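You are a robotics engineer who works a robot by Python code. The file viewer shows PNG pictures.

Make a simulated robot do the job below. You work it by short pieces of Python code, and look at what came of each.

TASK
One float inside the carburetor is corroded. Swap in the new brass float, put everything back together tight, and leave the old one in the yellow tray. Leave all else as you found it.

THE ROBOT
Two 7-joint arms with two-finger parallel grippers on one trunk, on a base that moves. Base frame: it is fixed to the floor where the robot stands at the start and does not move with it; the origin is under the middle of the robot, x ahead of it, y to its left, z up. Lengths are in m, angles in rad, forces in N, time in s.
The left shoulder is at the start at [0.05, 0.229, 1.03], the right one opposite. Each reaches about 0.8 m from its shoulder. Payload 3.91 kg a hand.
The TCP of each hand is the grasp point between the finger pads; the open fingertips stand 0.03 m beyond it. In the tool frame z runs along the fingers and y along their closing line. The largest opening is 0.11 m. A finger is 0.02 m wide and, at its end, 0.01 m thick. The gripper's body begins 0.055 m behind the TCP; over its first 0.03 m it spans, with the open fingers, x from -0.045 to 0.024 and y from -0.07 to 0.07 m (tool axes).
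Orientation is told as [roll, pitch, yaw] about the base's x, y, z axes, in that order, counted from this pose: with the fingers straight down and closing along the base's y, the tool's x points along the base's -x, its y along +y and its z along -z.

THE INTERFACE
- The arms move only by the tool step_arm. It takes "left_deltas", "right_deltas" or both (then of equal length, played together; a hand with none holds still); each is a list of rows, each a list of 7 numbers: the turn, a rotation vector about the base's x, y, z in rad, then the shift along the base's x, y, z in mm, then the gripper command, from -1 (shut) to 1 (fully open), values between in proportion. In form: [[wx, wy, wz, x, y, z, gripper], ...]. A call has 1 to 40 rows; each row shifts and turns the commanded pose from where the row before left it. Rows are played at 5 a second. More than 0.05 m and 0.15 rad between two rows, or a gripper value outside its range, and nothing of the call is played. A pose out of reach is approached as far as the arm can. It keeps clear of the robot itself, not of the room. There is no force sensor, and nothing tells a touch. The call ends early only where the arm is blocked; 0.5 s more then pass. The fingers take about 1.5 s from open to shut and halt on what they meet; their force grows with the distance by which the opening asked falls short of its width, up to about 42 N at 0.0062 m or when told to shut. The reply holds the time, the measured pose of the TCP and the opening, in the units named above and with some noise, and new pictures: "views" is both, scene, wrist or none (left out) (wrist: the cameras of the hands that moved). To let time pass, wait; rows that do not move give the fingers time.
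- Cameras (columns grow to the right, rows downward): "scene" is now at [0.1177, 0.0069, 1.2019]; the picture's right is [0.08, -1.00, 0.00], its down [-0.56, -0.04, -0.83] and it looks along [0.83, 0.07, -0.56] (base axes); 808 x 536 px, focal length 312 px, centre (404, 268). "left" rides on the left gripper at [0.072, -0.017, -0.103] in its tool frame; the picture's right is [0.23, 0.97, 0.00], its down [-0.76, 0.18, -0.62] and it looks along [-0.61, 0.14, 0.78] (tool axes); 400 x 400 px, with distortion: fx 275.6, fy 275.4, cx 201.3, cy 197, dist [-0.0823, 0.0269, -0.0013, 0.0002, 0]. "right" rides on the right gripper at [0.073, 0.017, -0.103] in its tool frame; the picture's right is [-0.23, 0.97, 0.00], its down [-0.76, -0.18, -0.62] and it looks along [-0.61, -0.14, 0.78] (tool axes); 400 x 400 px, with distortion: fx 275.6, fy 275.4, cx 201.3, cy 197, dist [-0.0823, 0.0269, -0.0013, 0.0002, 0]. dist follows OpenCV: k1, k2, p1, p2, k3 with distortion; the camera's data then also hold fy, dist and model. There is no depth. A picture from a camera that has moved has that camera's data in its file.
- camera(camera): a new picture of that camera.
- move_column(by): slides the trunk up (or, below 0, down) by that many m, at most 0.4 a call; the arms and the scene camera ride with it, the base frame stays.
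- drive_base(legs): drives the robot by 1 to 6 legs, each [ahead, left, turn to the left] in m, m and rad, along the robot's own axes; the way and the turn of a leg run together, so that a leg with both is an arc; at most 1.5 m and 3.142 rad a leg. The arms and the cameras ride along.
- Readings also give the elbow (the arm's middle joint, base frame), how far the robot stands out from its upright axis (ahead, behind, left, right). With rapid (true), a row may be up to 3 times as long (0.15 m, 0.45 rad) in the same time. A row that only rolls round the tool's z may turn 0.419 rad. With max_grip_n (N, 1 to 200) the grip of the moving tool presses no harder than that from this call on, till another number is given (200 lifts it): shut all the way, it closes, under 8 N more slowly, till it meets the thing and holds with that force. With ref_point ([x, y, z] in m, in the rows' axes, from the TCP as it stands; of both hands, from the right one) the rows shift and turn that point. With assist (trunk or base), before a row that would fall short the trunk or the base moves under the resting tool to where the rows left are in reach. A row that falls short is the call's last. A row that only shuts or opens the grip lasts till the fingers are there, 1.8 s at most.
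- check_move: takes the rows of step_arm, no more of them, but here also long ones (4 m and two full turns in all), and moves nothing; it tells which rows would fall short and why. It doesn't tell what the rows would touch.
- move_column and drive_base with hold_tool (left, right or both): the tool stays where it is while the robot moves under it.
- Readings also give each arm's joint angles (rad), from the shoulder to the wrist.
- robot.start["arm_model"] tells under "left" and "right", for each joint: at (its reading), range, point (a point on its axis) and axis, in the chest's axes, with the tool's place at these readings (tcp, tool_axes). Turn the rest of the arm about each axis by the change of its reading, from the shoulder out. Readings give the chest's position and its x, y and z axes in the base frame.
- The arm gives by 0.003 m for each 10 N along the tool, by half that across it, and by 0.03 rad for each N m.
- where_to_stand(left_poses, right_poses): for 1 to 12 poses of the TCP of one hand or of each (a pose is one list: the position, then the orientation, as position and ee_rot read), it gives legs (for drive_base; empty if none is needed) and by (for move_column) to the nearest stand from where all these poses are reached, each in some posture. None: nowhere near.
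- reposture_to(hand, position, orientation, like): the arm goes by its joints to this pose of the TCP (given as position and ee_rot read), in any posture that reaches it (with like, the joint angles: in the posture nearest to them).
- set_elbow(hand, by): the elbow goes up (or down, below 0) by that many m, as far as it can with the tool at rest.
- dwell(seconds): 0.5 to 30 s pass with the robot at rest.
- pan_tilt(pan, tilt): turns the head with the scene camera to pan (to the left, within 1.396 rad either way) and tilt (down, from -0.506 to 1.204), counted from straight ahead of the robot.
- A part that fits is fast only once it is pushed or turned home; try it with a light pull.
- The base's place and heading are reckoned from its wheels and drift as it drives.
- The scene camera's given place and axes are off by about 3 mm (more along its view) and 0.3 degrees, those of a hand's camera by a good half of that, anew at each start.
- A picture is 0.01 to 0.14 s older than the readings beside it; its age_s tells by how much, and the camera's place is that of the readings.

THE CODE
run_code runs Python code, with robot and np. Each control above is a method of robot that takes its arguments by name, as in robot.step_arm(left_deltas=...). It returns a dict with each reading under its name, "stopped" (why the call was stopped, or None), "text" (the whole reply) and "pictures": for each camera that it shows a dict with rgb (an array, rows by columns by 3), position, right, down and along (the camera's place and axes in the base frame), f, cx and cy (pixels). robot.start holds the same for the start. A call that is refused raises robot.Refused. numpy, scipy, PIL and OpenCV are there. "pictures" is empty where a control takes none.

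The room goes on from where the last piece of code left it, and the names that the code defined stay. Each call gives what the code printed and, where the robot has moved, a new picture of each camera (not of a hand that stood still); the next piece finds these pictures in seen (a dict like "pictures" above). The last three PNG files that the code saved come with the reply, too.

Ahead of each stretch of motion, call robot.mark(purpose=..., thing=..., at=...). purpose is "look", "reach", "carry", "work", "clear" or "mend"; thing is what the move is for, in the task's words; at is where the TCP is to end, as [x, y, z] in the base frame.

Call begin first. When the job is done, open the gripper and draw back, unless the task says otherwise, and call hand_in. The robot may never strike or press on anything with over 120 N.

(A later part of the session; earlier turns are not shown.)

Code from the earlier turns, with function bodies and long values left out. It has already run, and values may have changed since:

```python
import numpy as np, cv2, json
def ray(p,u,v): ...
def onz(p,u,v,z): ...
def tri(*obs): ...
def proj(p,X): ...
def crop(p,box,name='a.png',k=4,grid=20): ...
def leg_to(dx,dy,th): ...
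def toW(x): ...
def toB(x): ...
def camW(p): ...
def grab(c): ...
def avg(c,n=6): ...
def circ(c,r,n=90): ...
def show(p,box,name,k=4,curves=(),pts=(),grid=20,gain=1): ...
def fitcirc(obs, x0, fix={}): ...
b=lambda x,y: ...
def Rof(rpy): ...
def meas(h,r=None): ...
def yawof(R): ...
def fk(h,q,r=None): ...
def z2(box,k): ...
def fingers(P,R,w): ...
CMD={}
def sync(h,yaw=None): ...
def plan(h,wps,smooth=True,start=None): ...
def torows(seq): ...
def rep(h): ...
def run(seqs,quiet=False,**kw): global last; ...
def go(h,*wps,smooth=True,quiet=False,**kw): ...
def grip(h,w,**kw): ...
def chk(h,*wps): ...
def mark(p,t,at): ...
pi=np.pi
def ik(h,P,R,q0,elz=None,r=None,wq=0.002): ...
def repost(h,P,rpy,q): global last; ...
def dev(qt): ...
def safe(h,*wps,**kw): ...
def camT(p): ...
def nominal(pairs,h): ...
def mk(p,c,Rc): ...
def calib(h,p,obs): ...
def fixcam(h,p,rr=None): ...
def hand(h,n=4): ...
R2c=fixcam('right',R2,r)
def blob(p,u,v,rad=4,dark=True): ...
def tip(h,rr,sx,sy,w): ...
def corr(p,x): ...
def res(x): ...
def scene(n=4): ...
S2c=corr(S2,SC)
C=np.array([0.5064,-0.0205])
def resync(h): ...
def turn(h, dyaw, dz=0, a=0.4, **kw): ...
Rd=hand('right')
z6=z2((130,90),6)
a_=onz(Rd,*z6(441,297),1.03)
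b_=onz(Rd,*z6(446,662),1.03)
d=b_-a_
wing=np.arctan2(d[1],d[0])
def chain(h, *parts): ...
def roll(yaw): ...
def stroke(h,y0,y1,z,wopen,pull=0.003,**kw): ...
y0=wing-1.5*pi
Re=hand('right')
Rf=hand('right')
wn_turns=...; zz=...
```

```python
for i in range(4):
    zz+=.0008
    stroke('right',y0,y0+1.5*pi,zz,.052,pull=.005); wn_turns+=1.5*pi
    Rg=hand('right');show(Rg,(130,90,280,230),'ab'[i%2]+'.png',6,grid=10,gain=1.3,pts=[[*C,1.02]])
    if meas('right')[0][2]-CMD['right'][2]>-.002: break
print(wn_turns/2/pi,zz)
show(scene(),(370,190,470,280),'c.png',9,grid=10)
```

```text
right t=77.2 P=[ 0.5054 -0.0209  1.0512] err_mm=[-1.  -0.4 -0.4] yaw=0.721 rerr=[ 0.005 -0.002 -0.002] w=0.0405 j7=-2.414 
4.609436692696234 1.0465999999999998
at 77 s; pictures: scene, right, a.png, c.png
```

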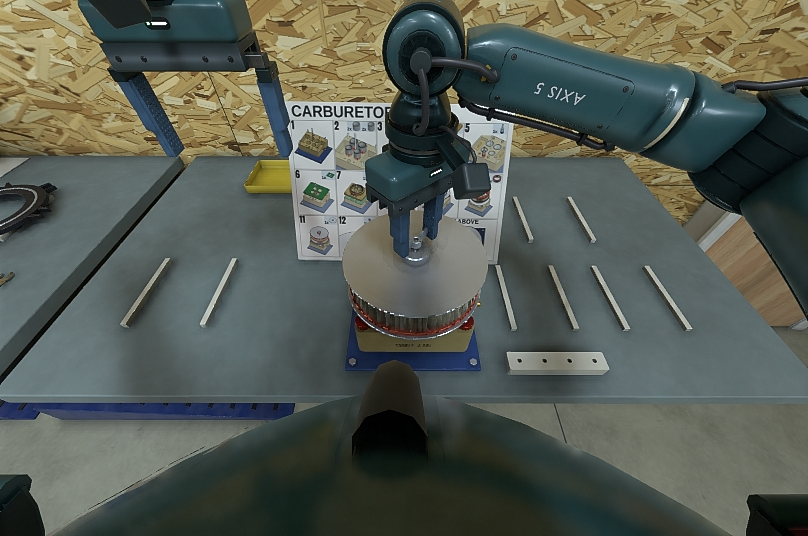

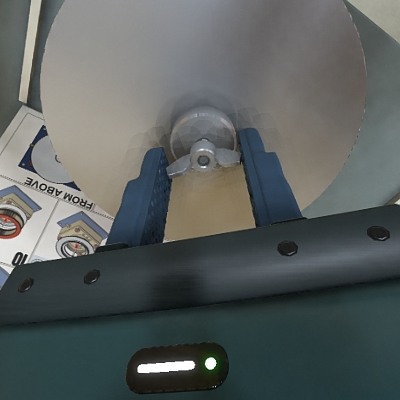

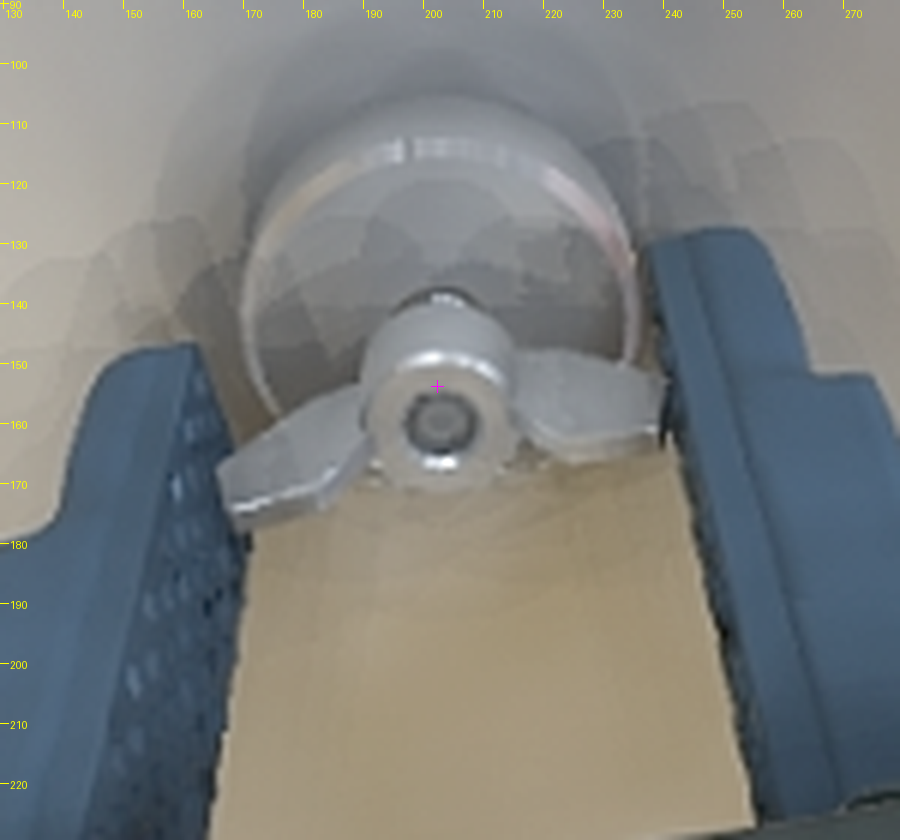

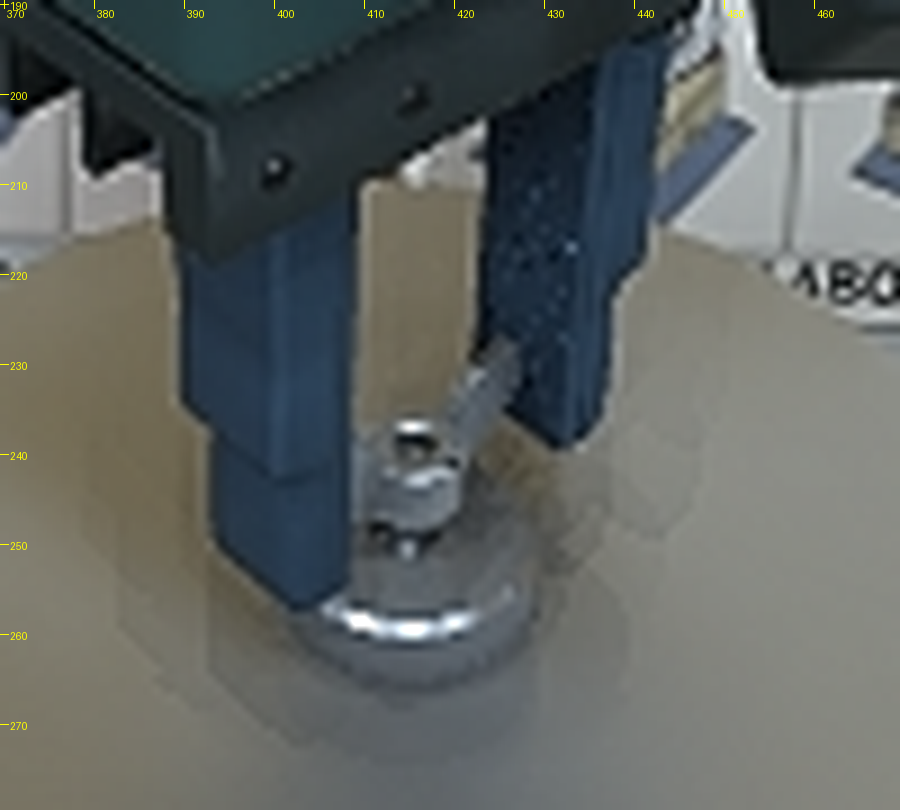

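```python
show(S2c,(485,185,705,385),'a.png',5.5,grid=10)
show(S2c,(105,245,255,335),'b.png',8,grid=10)
show(R2c,(140,55,400,240),'c.png',5,grid=10)
```

```text
at 77 s; pictures: a.png, b.png, c.png
```

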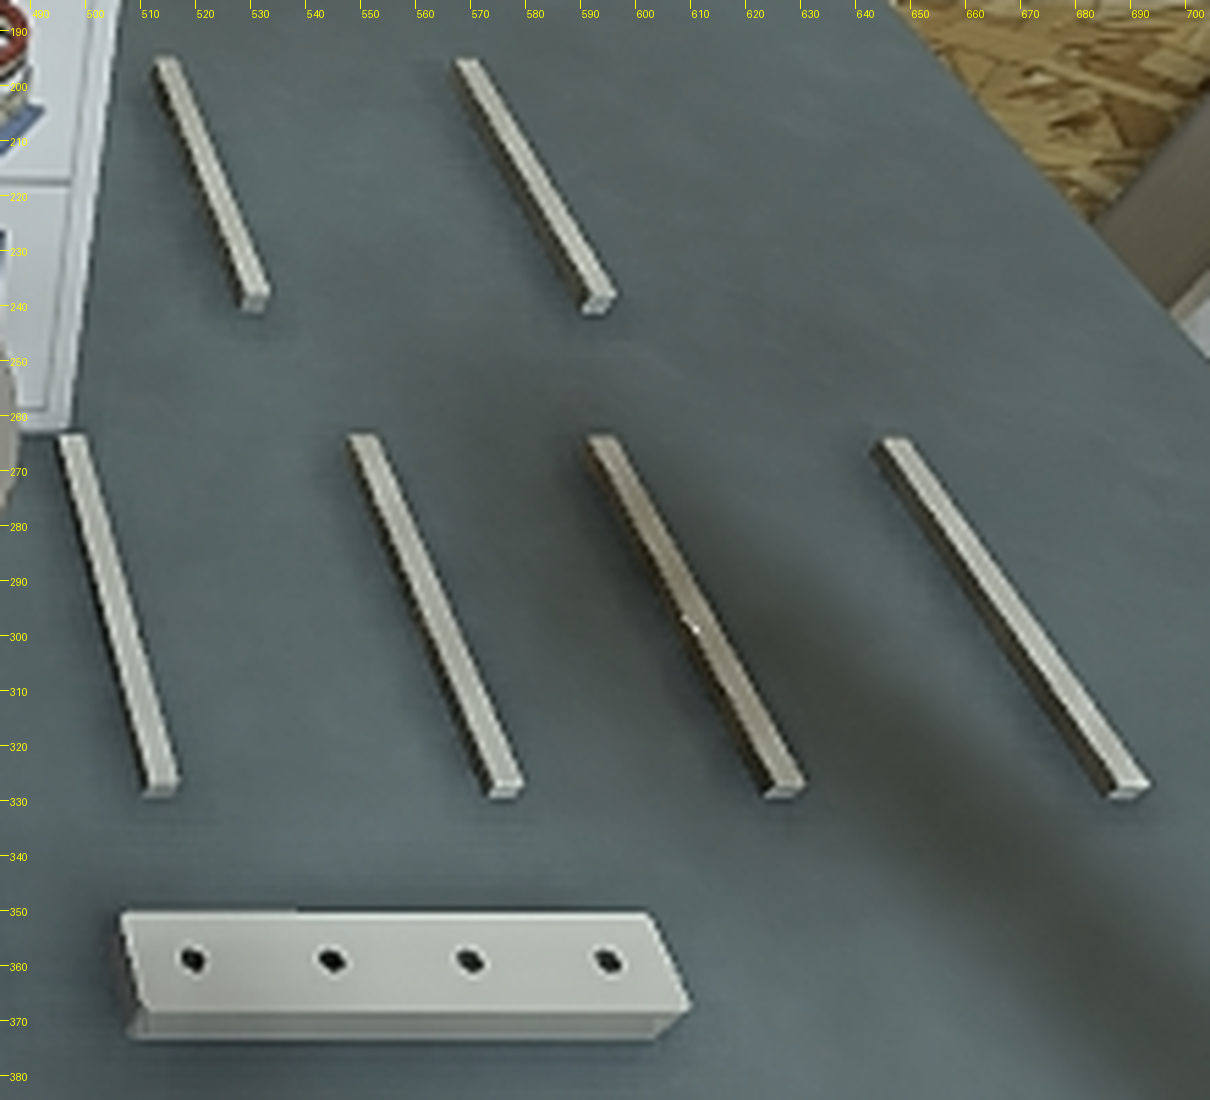

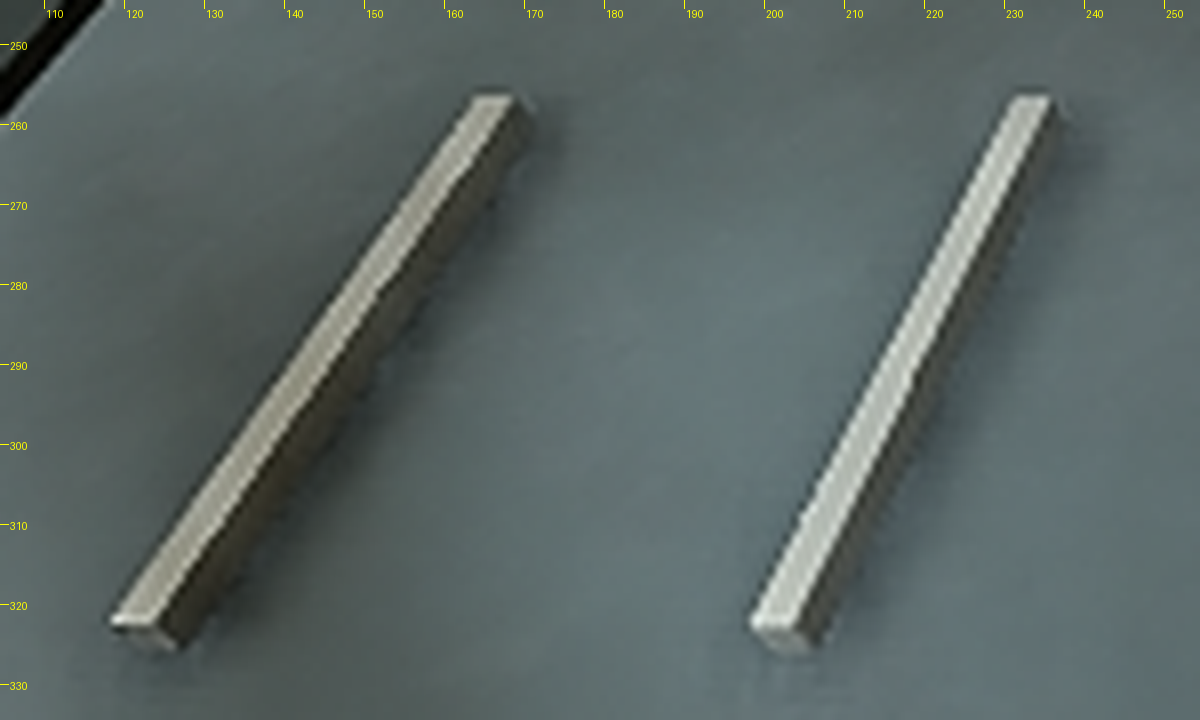

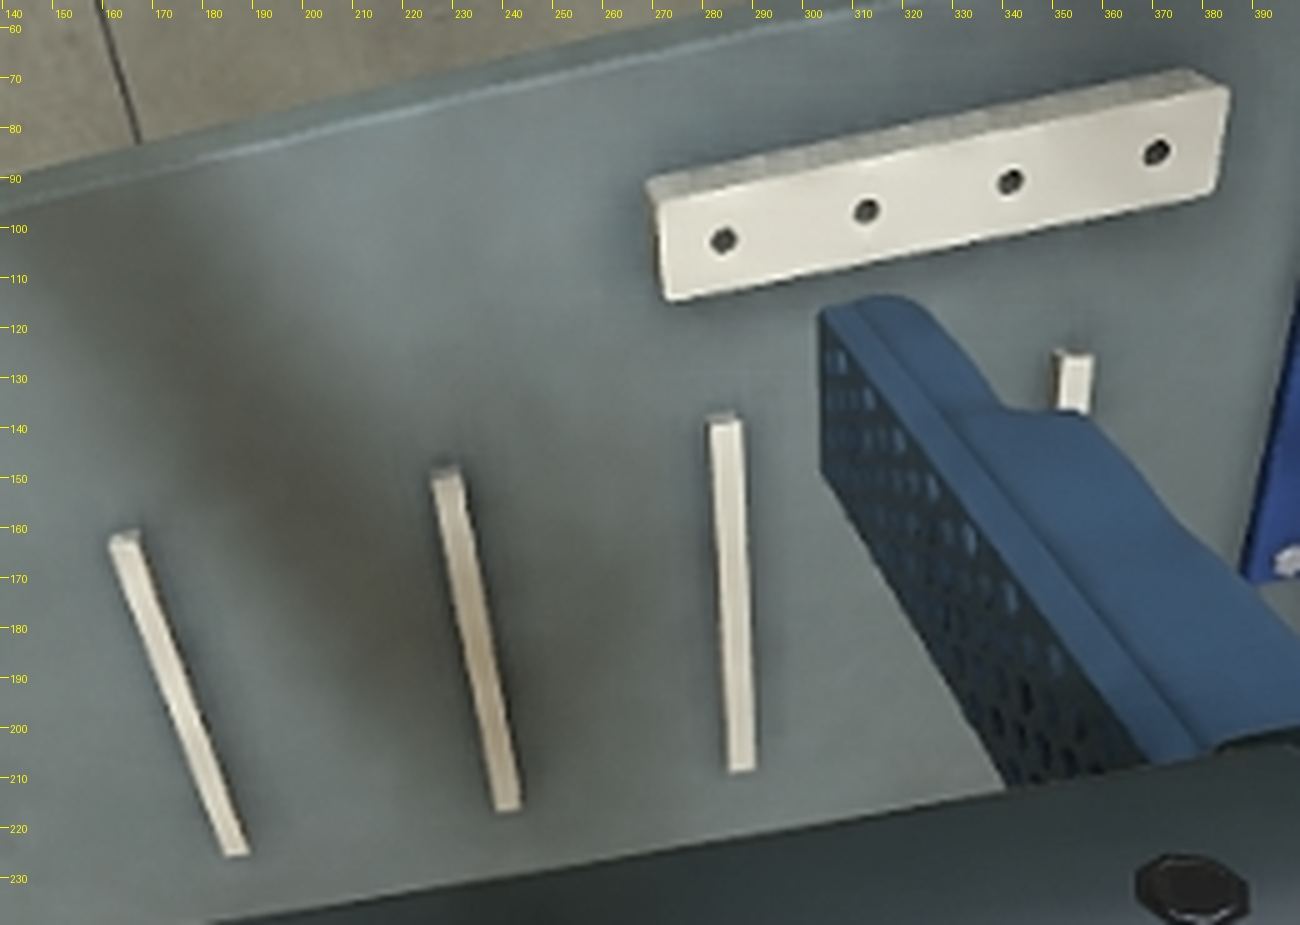

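```python
za=z2((485,185),5.5); zb=z2((105,245),8); zc=z2((140,55),5)
def drop(p,X,u,v):
    o,d=ray(p,u,v); t=((X[:2]-o[:2])@d[:2])/(d[:2]@d[:2]); return (o+t*d)[2]
for n,a_,c_,bot in[('R4f',(1133,784),(124,546),(1124,799)),('R3f',(789,784),(448,481),(781,798)),('R2f',(508,783),(724,422),(503,798)),('R1f',(162,782),(1076,358),(160,797)),('R4b',(893,438),(236,855),None),('R3b',(602,436),(509,810),None),('R2b',(362,434),(741,771),None),('blk',(692,1009),(659,203),(655,1039))]:
    X,e=tri((S2c,*za(*a_)),(R2c,*zc(*c_))); print(n,X,e,drop(S2c,X,*za(*bot)) if bot else '')
for z in(.828,.832):
    print([onz(S2c,*zb(*q),z) for q in[(132,624),(494,96),(772,624),(1033,96)]])
    print([onz(S2c,*za(*q),z) for q in[(257,294),(166,58),(602,294),(466,59)]])
print(drop(S2c,onz(S2c,*zb(155,626),.832),*zb(180,650)),drop(S2c,onz(S2c,*za(602,294),.832),*za(594,313)))
```

```text
R4f [ 0.4921 -0.509   0.8269] [0.0003, 0.0003] 0.81990028848315
R3f [ 0.4925 -0.3996  0.8263] [0.0002, 0.0002] 0.8190661119993812
R2f [ 0.4926 -0.3104  0.825 ] [0.0007, 0.0007] 0.8184083489553816
R1f [ 0.494  -0.2     0.8241] [0.0004, 0.0004] 0.8167814285193321
R4b [ 0.6414 -0.5099  0.8257] [0.0002, 0.0002] 
R3b [ 0.6418 -0.4001  0.826 ] [0.0005, 0.0005] 
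R2b [ 0.6433 -0.3102  0.8251] [0.0008, 0.0008] 
blk [ 0.4125 -0.3276  0.8381] [0.0001, 0.0001] 0.8166751599620543
[array([0.5011, 0.4951, 0.828 ]), array([0.6619, 0.4956, 0.828 ]), array([0.501 , 0.3536, 0.828 ]), array([0.6618, 0.3536, 0.828 ])]
[array([ 0.7184, -0.2899,  0.828 ]), array([ 0.8789, -0.2907,  0.828 ]), array([ 0.7183, -0.43  ,  0.828 ]), array([ 0.878 , -0.4308,  0.828 ])]
[array([0.4987, 0.4909, 0.832 ]), array([0.6581, 0.4915, 0.832 ]), array([0.4986, 0.3506, 0.832 ]), array([0.658 , 0.3506, 0.832 ])]
[array([ 0.7141, -0.2875,  0.832 ]), array([ 0.8733, -0.2884,  0.832 ]), array([ 0.714 , -0.4264,  0.832 ]), array([ 0.8724, -0.4272,  0.832 ])]
0.8228131248624078 0.8221845204288463
at 77 s; pictures: none, as the robot has not moved
```

```python
ZT=0.818
def both(rw,lw,delay_l=0,delay_r=0,check=True,**kw):
    sr=plan('right',rw) if not isinstance(rw,np.ndarray) else rw; sl=plan('left',lw) if not isinstance(lw,np.ndarray) else lw
    sl=np.vstack([sl[:1]]*delay_l+[sl]); sr=np.vstack([sr[:1]]*delay_r+[sr])
    n=max(len(sl),len(sr))
    if check and n<=41:
        pad=lambda q:np.vstack([q]+[q[-1:]]*(n-len(q)))
        t=robot.check_move(right_deltas=torows(pad(sr)),left_deltas=torows(pad(sl)))['text']
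        if 'every row is in reach' not in t: raise RuntimeError(t)
    run({'right':sr,'left':sl},**kw)
WN=np.array([0.43,-0.385]); WNyaw=-0.8
mark('carry','wing nut',[*WN,.8506])
both([dict(z=1.075,v=.008),dict(p=[.49,-.15,1.085],yaw=.3),dict(p=[*WN,.93],yaw=WNyaw),dict(z=.865,v=.025)],
     [dict(p=[C[0],C[1]+.02,1.11],w=.065),dict(p=[*C,1.075],v=.02)],delay_l=9)
Rh=hand('right');Lh=hand('left')
show(Rh,(130,90,280,230),'a.png',6,grid=10,gain=1.3)
show(Lh,(120,50,290,210),'b.png',6,[circ([*C,1.0085],.02)],grid=10,gain=1.3,pts=[[*C,1.025]])
```

```text
right t=81.4 P=[ 0.4295 -0.3869  0.8638] err_mm=[-0.5 -1.9 -1.2] yaw=-0.800 rerr=[ 0.001  0.005 -0.001] w=0.0405 j7=-1.71 
left t=81.4 P=[ 0.5038 -0.0214  1.0735] err_mm=[-2.6 -0.9 -1.5] yaw=0.003 rerr=[-0.003 -0.001  0.002] w=0.0646 j7=1.436
at 81 s; pictures: scene, right, left, a.png, b.png
```

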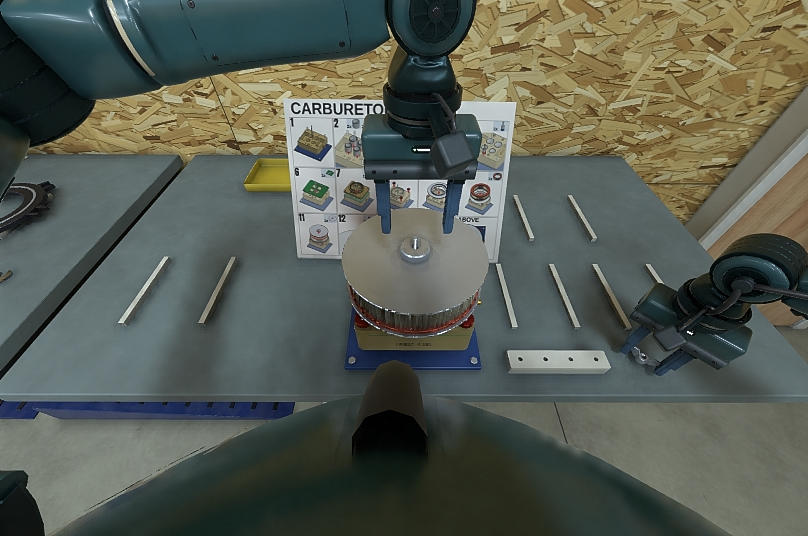

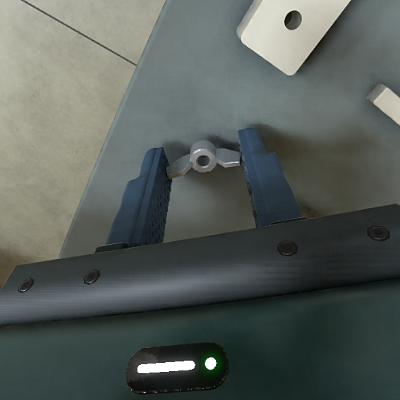

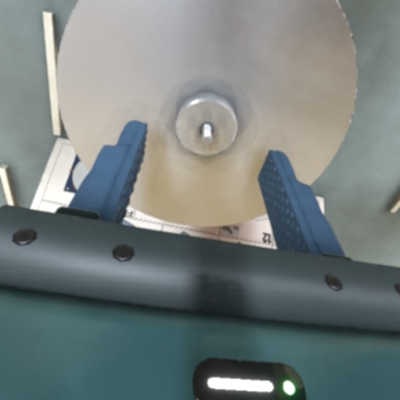

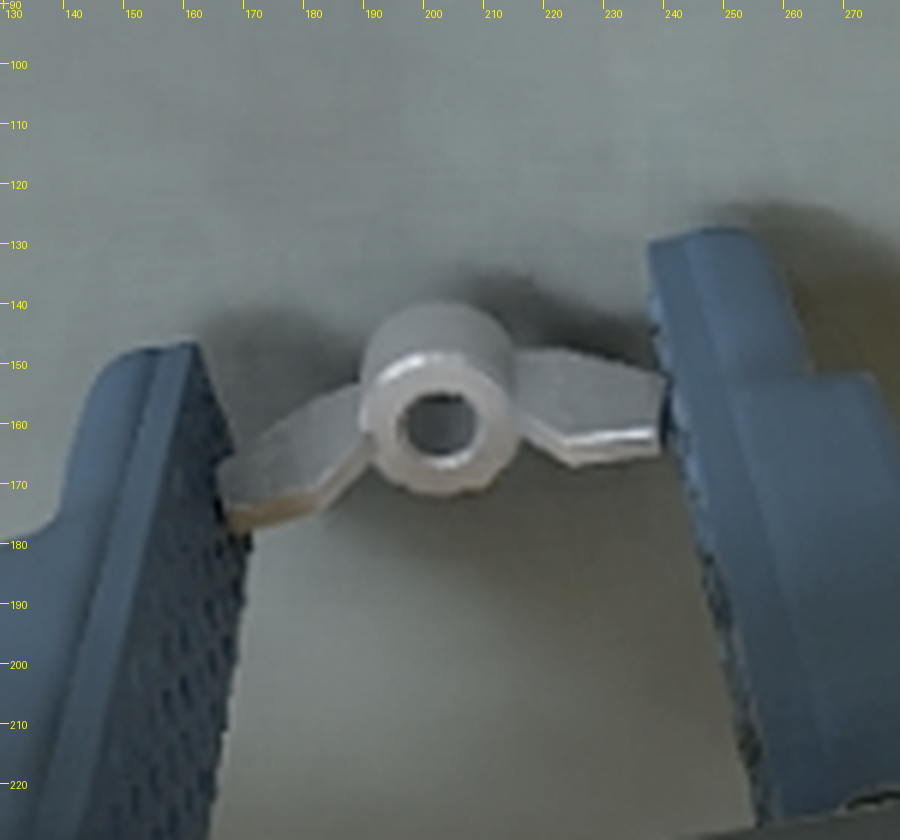

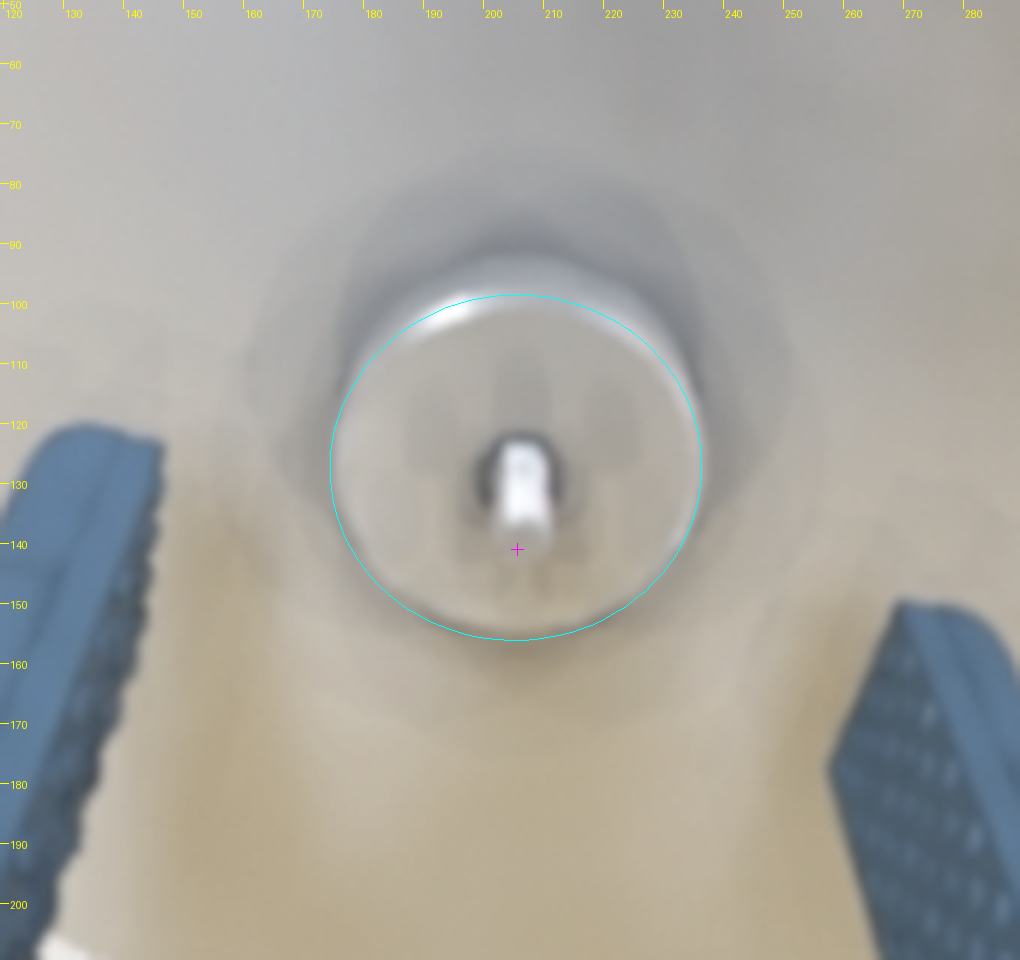

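```python
CMD['left'][:3]+=np.array([-.002,-.0006,-.0012])
both([dict(z=.8508,v=.005)],[dict(p=[*C,1.031],w=.055,v=.014)])
Ri=hand('right')
show(Ri,(130,90,280,230),'a.png',6,grid=10,gain=1.3)
show(scene(),(600,320,700,400),'c.png',9,grid=10,gain=1.3)
show(hand('left'),(120,80,290,230),'b.png',6,[circ([*C,1.0085],.02)],grid=10,gain=1.3,pts=[[*C,1.025]])
```

```text
right t=83.3 P=[ 0.4291 -0.3863  0.8524] err_mm=[-0.9 -1.3  1.6] yaw=-0.800 rerr=[-0.001  0.004 -0.001] w=0.0405 j7=-1.705 
left t=83.3 P=[ 0.5059 -0.0206  1.0306] err_mm=[-0.5 -0.1 -0.4] yaw=0.003 rerr=[-0.001 -0.001  0.003] w=0.0554 j7=1.445
at 83 s; pictures: scene, right, left, a.png, c.png, b.png
```

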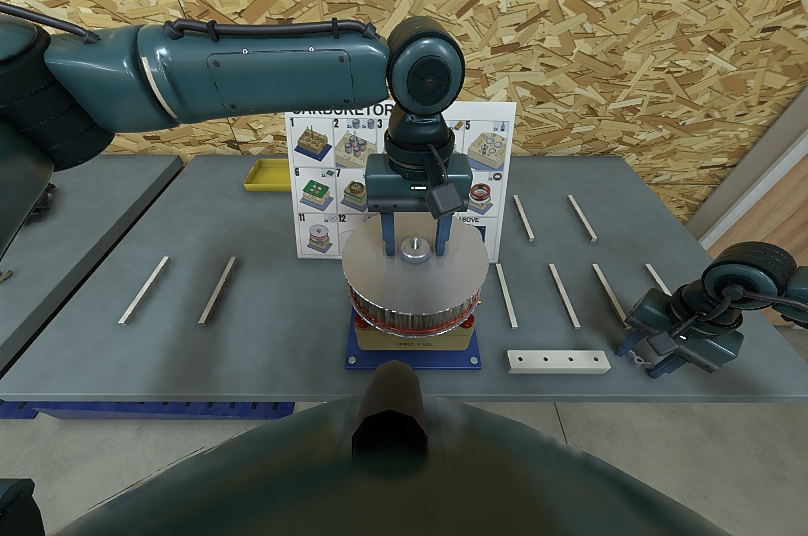

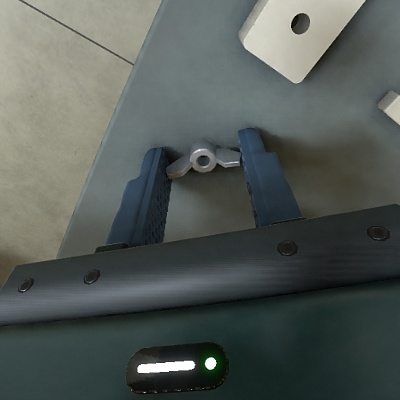

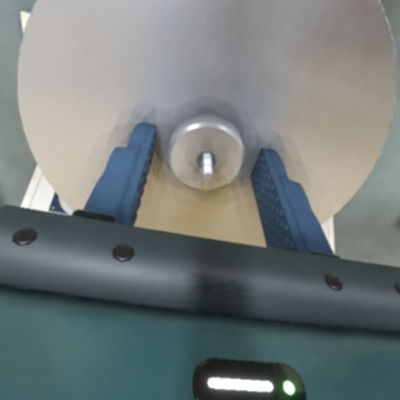

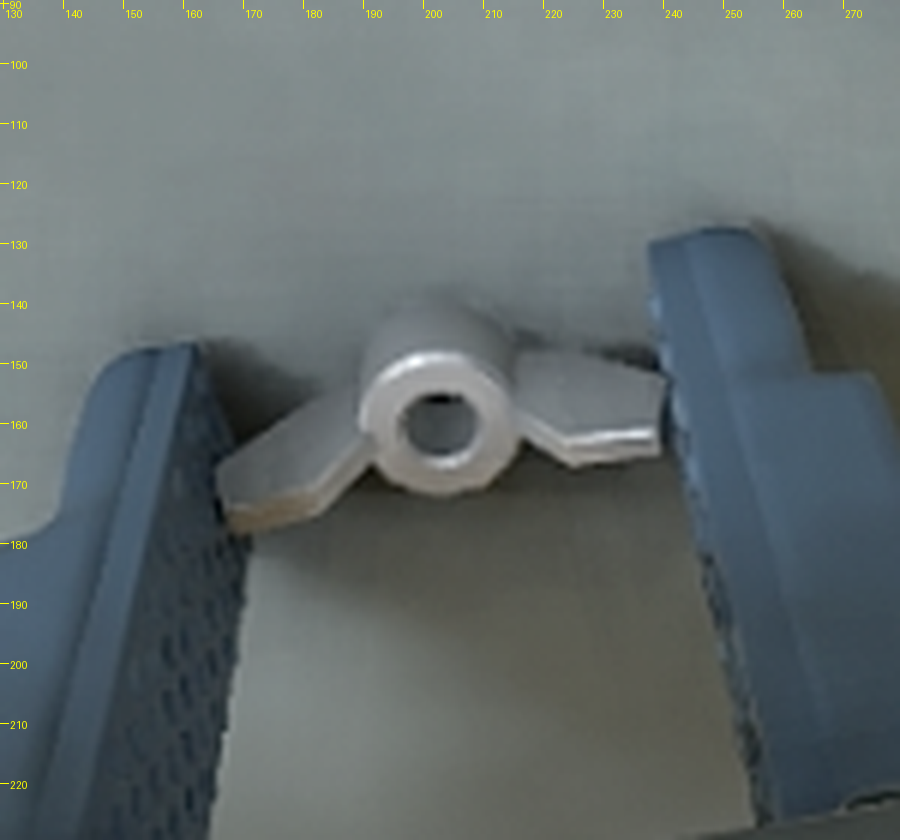

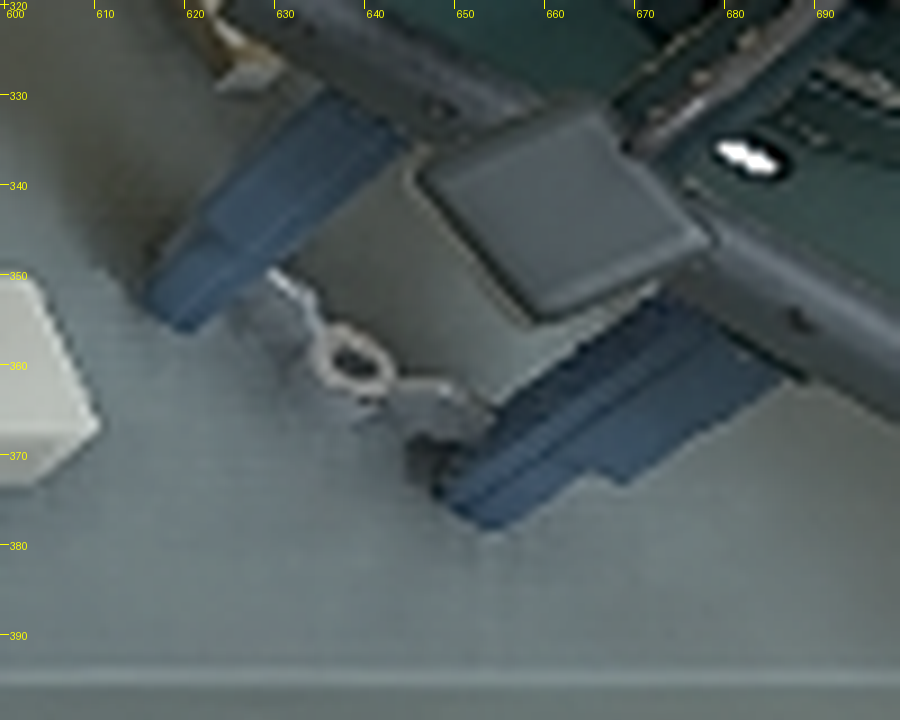

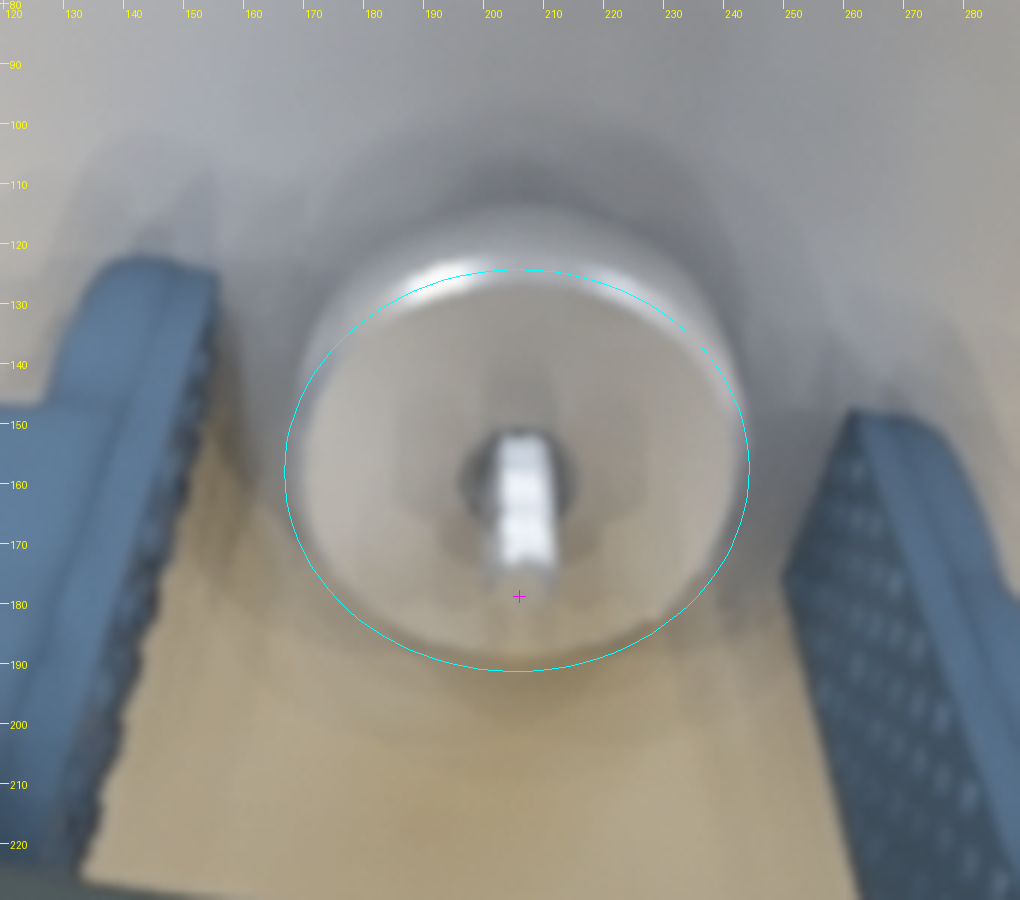

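```python
WNpose=CMD['right'].copy(); LIDpose=CMD['left'].copy()
mark('clear','wing nut',[*WN,.92])
run({'right':chain('right',('g',.058)),'left':chain('left',('g',0.))})
Rj=hand('right'); LidGrip=hand('left')
mark('carry','lid',[.52,.215,.857])
both([dict(z=.88,v=.015),dict(z=.94)],[dict(z=1.045,v=.005),dict(z=1.095,v=.015)])
Rk=hand('right')
show(Rj,(130,90,280,230),'a.png',6,grid=10,gain=1.3)
show(scene(),(320,130,510,380),'b.png',4.5,grid=10)
```

```text
right t=84.1 P=[ 0.429  -0.3862  0.8507] err_mm=[-1.  -1.2 -0.1] yaw=-0.800 rerr=[-0.001  0.004 -0.001] w=0.0583 j7=-1.703 
left t=84.1 P=[ 0.5059 -0.0206  1.0303] err_mm=[-0.5 -0.1 -0.7] yaw=0.003 rerr=[-0.003 -0.001  0.003] w=0.0385 j7=1.447 
right t=86.4 P=[ 0.4276 -0.3862  0.9398] err_mm=[-2.4 -1.2 -0.2] yaw=-0.800 rerr=[-0.001  0.004 -0.001] w=0.0583 j7=-1.731 
left t=86.4 P=[ 0.5071 -0.0229  1.0947] err_mm=[ 0.7 -2.4 -0.3] yaw=0.003 rerr=[-0.001 -0.001  0.002] w=0.0385 j7=1.417
at 86 s; pictures: scene, right, left, a.png, b.png
```

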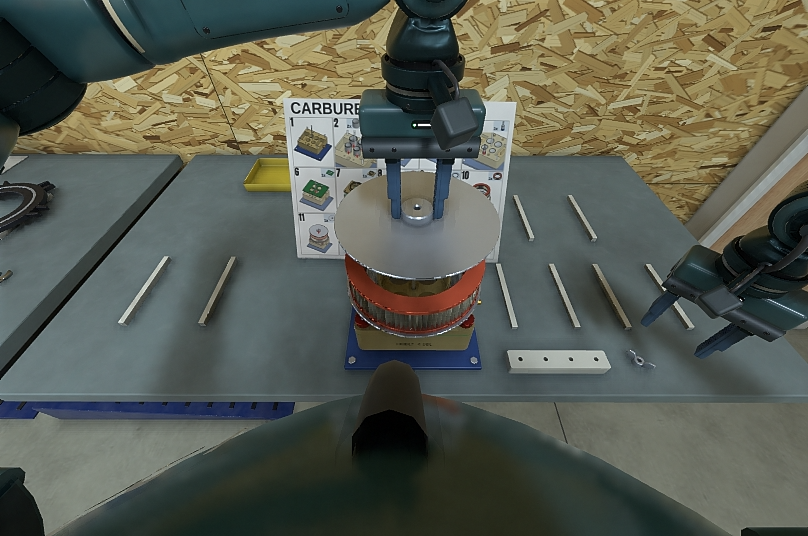

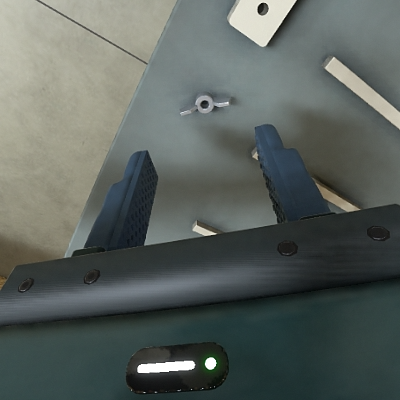

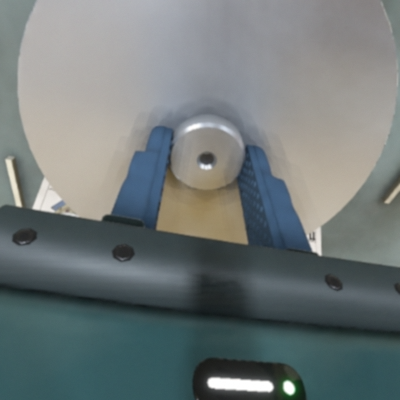

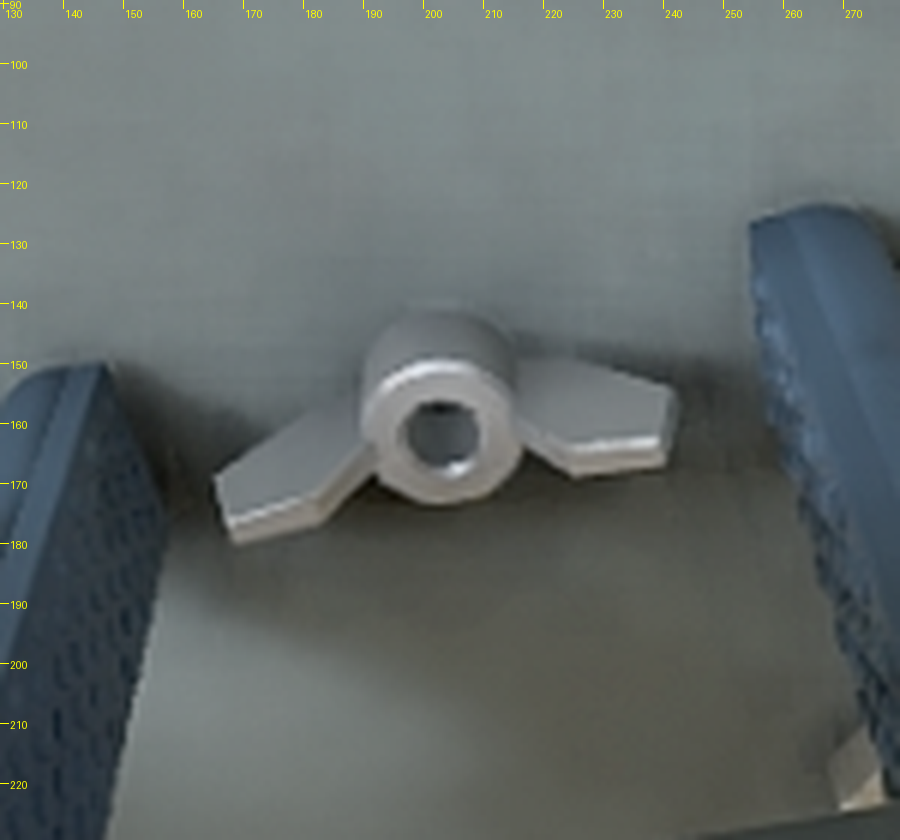

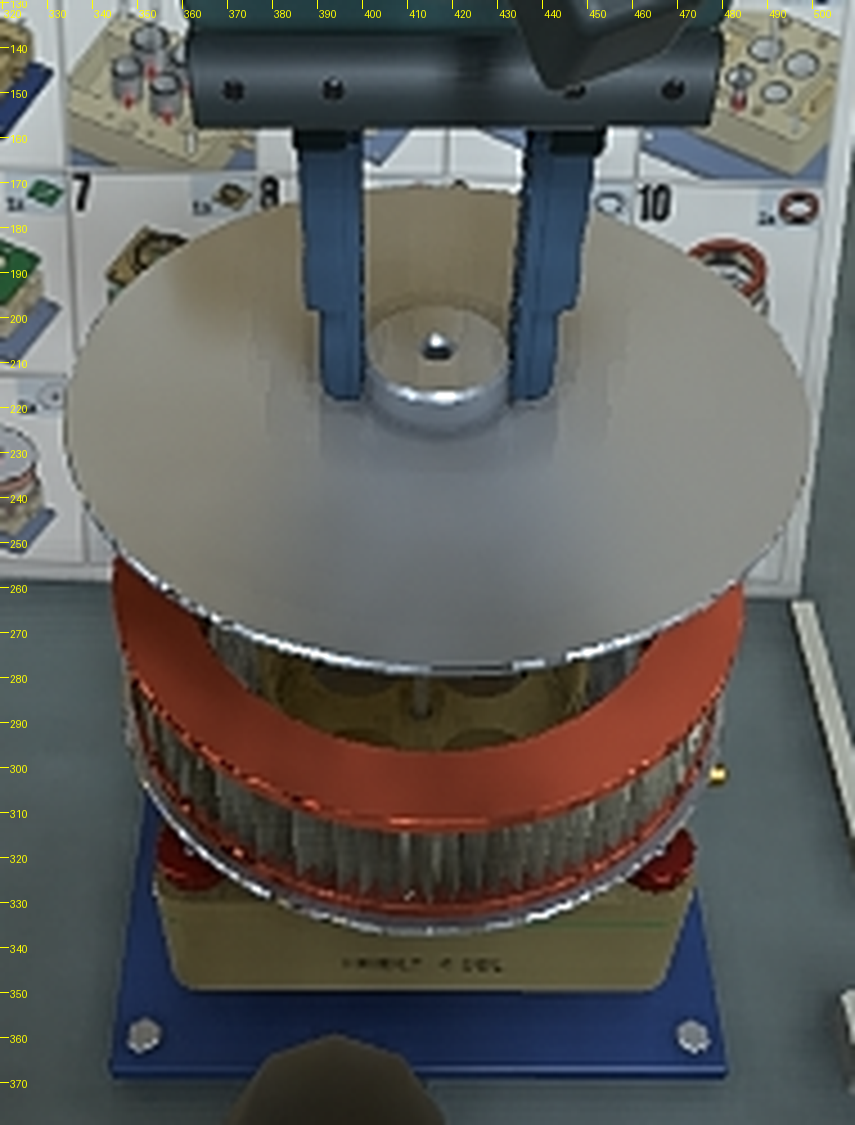

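```python
ZT=0.820
LID=np.array([.52,.215])
both([dict(p=[.43,-.27,1.08],yaw=-1.3,w=.055),dict(p=[.425,-.19,1.09],yaw=-pi/2,v=.02)],
     [dict(p=[.517,.18,1.095]),dict(p=[*LID,1.04]),dict(z=.90),dict(z=.872,v=.014)])
S6=scene();R6=hand('right')
show(S6,(320,190,510,380),'a.png',6,grid=10)
show(S6,(200,250,370,380),'b.png',6,grid=10)
```

```text
right t=90.1 P=[ 0.4234 -0.1917  1.089 ] err_mm=[-1.6 -1.7 -1. ] yaw=-1.571 rerr=[0.004 0.    0.001] w=0.0554 j7=-0.23 
left t=90.1 P=[0.5202 0.2143 0.8721] err_mm=[ 0.2 -0.7  0.1] yaw=0.003 rerr=[-0.003 -0.001  0.003] w=0.0385 j7=1.042
at 90 s; pictures: scene, right, left, a.png, b.png
```

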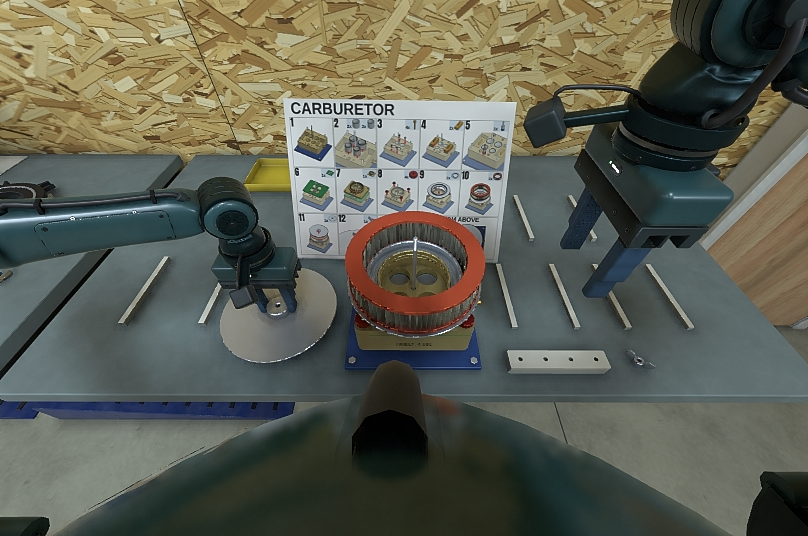

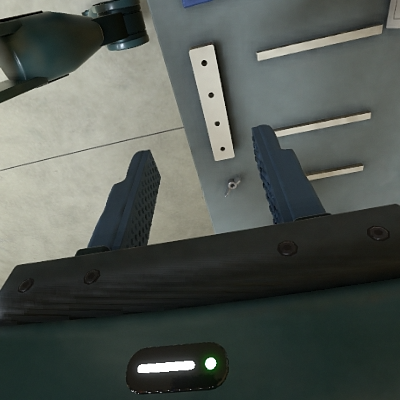

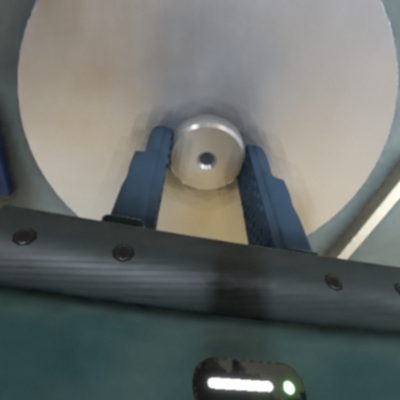

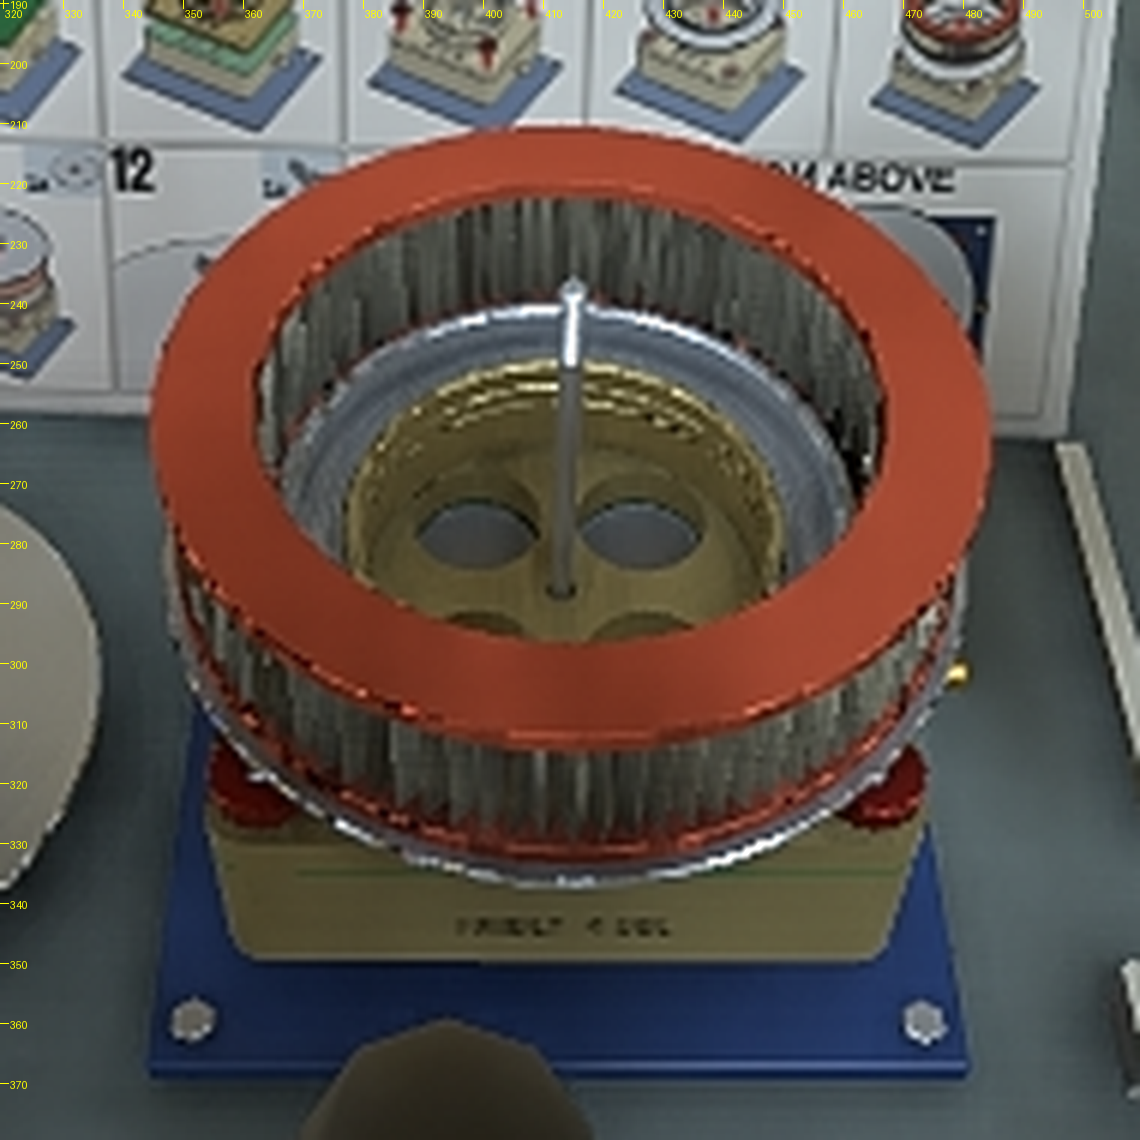

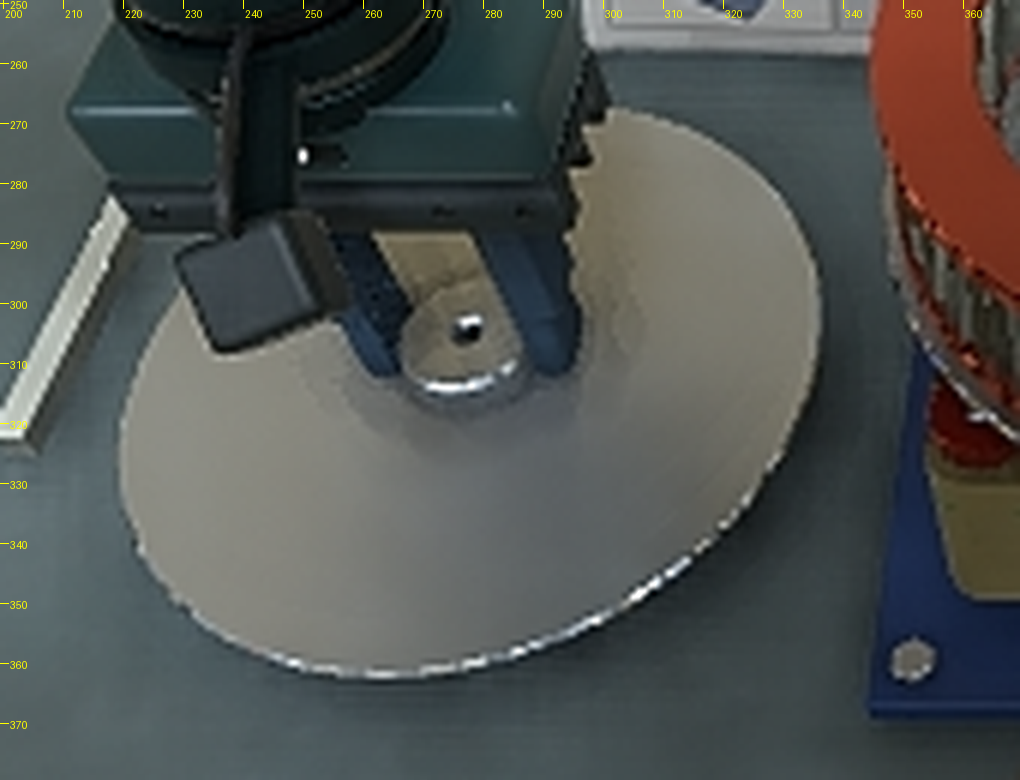

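```python
zf=z2((320,190),6)
outer=[zf(*q) for q in[(148,420),(993,430),(570,127),(575,738),(250,228),(885,228),(265,625),(880,632)]]
inner=[zf(*q) for q in[(251,400),(889,410),(570,191),(572,645),(330,252),(810,255),(345,568),(795,575)]]
for z in(.992,.995): print(fitcirc([(S6,outer)],[.5,0,z,.1],{2:z}),fitcirc([(S6,inner)],[.5,0,z,.1],{2:z})[0])
print('stud top',drop(S6,np.r_[C,0],*zf(573,285)),'stud foot',drop(S6,np.r_[C,0],*zf(561,590)))
print('filter bottom',drop(S6,np.array([C[0]-.096,C[1],0]),*zf(572,860)),'base rim',drop(S6,np.array([C[0]-.099,C[1],0]),*zf(572,880)))
FW=np.array([C[0]-.084,C[1]])
mark('carry','lid',[*LID,.86])
both([dict(p=[FW[0],-.06,1.075]),dict(p=[*FW,1.05],v=.02)],[dict(z=.8595,v=.004)])
R7=hand('right')
show(R7,(0,0,400,260),'a.png',3.5,[circ([*C,.994],.096),circ([*C,.994],.072)]+fingers(*meas('right'),.055))
show(scene(),(200,250,370,380),'b.png',6,grid=10)
```

```text
(array([ 0.5107, -0.0203,  0.992 ,  0.0962]), array([ 1.12,  0.6 , -1.26,  0.99,  0.07,  0.99, -1.09, -1.43])) [ 0.5097 -0.0202  0.992   0.0732]
(array([ 0.5078, -0.0202,  0.995 ,  0.0953]), array([ 1.11,  0.59, -1.25,  0.98,  0.07,  0.98, -1.08, -1.42])) [ 0.5068 -0.0201  0.995   0.0725]
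stud top 1.0273664352000926 stud foot 0.9194964303507924
filter bottom 0.949380766156352 base rim 0.9461649927630569
right t=92.2 P=[ 0.4205 -0.0221  1.0484] err_mm=[-1.9 -1.6 -1.6] yaw=-1.571 rerr=[0.002 0.    0.001] w=0.0554 j7=0.134 
left t=92.2 P=[0.5194 0.2155 0.86  ] err_mm=[-0.6  0.5  0.5] yaw=0.003 rerr=[-0.003 -0.001  0.003] w=0.0385 j7=1.04
at 92 s; pictures: scene, right, left, a.png, b.png
```

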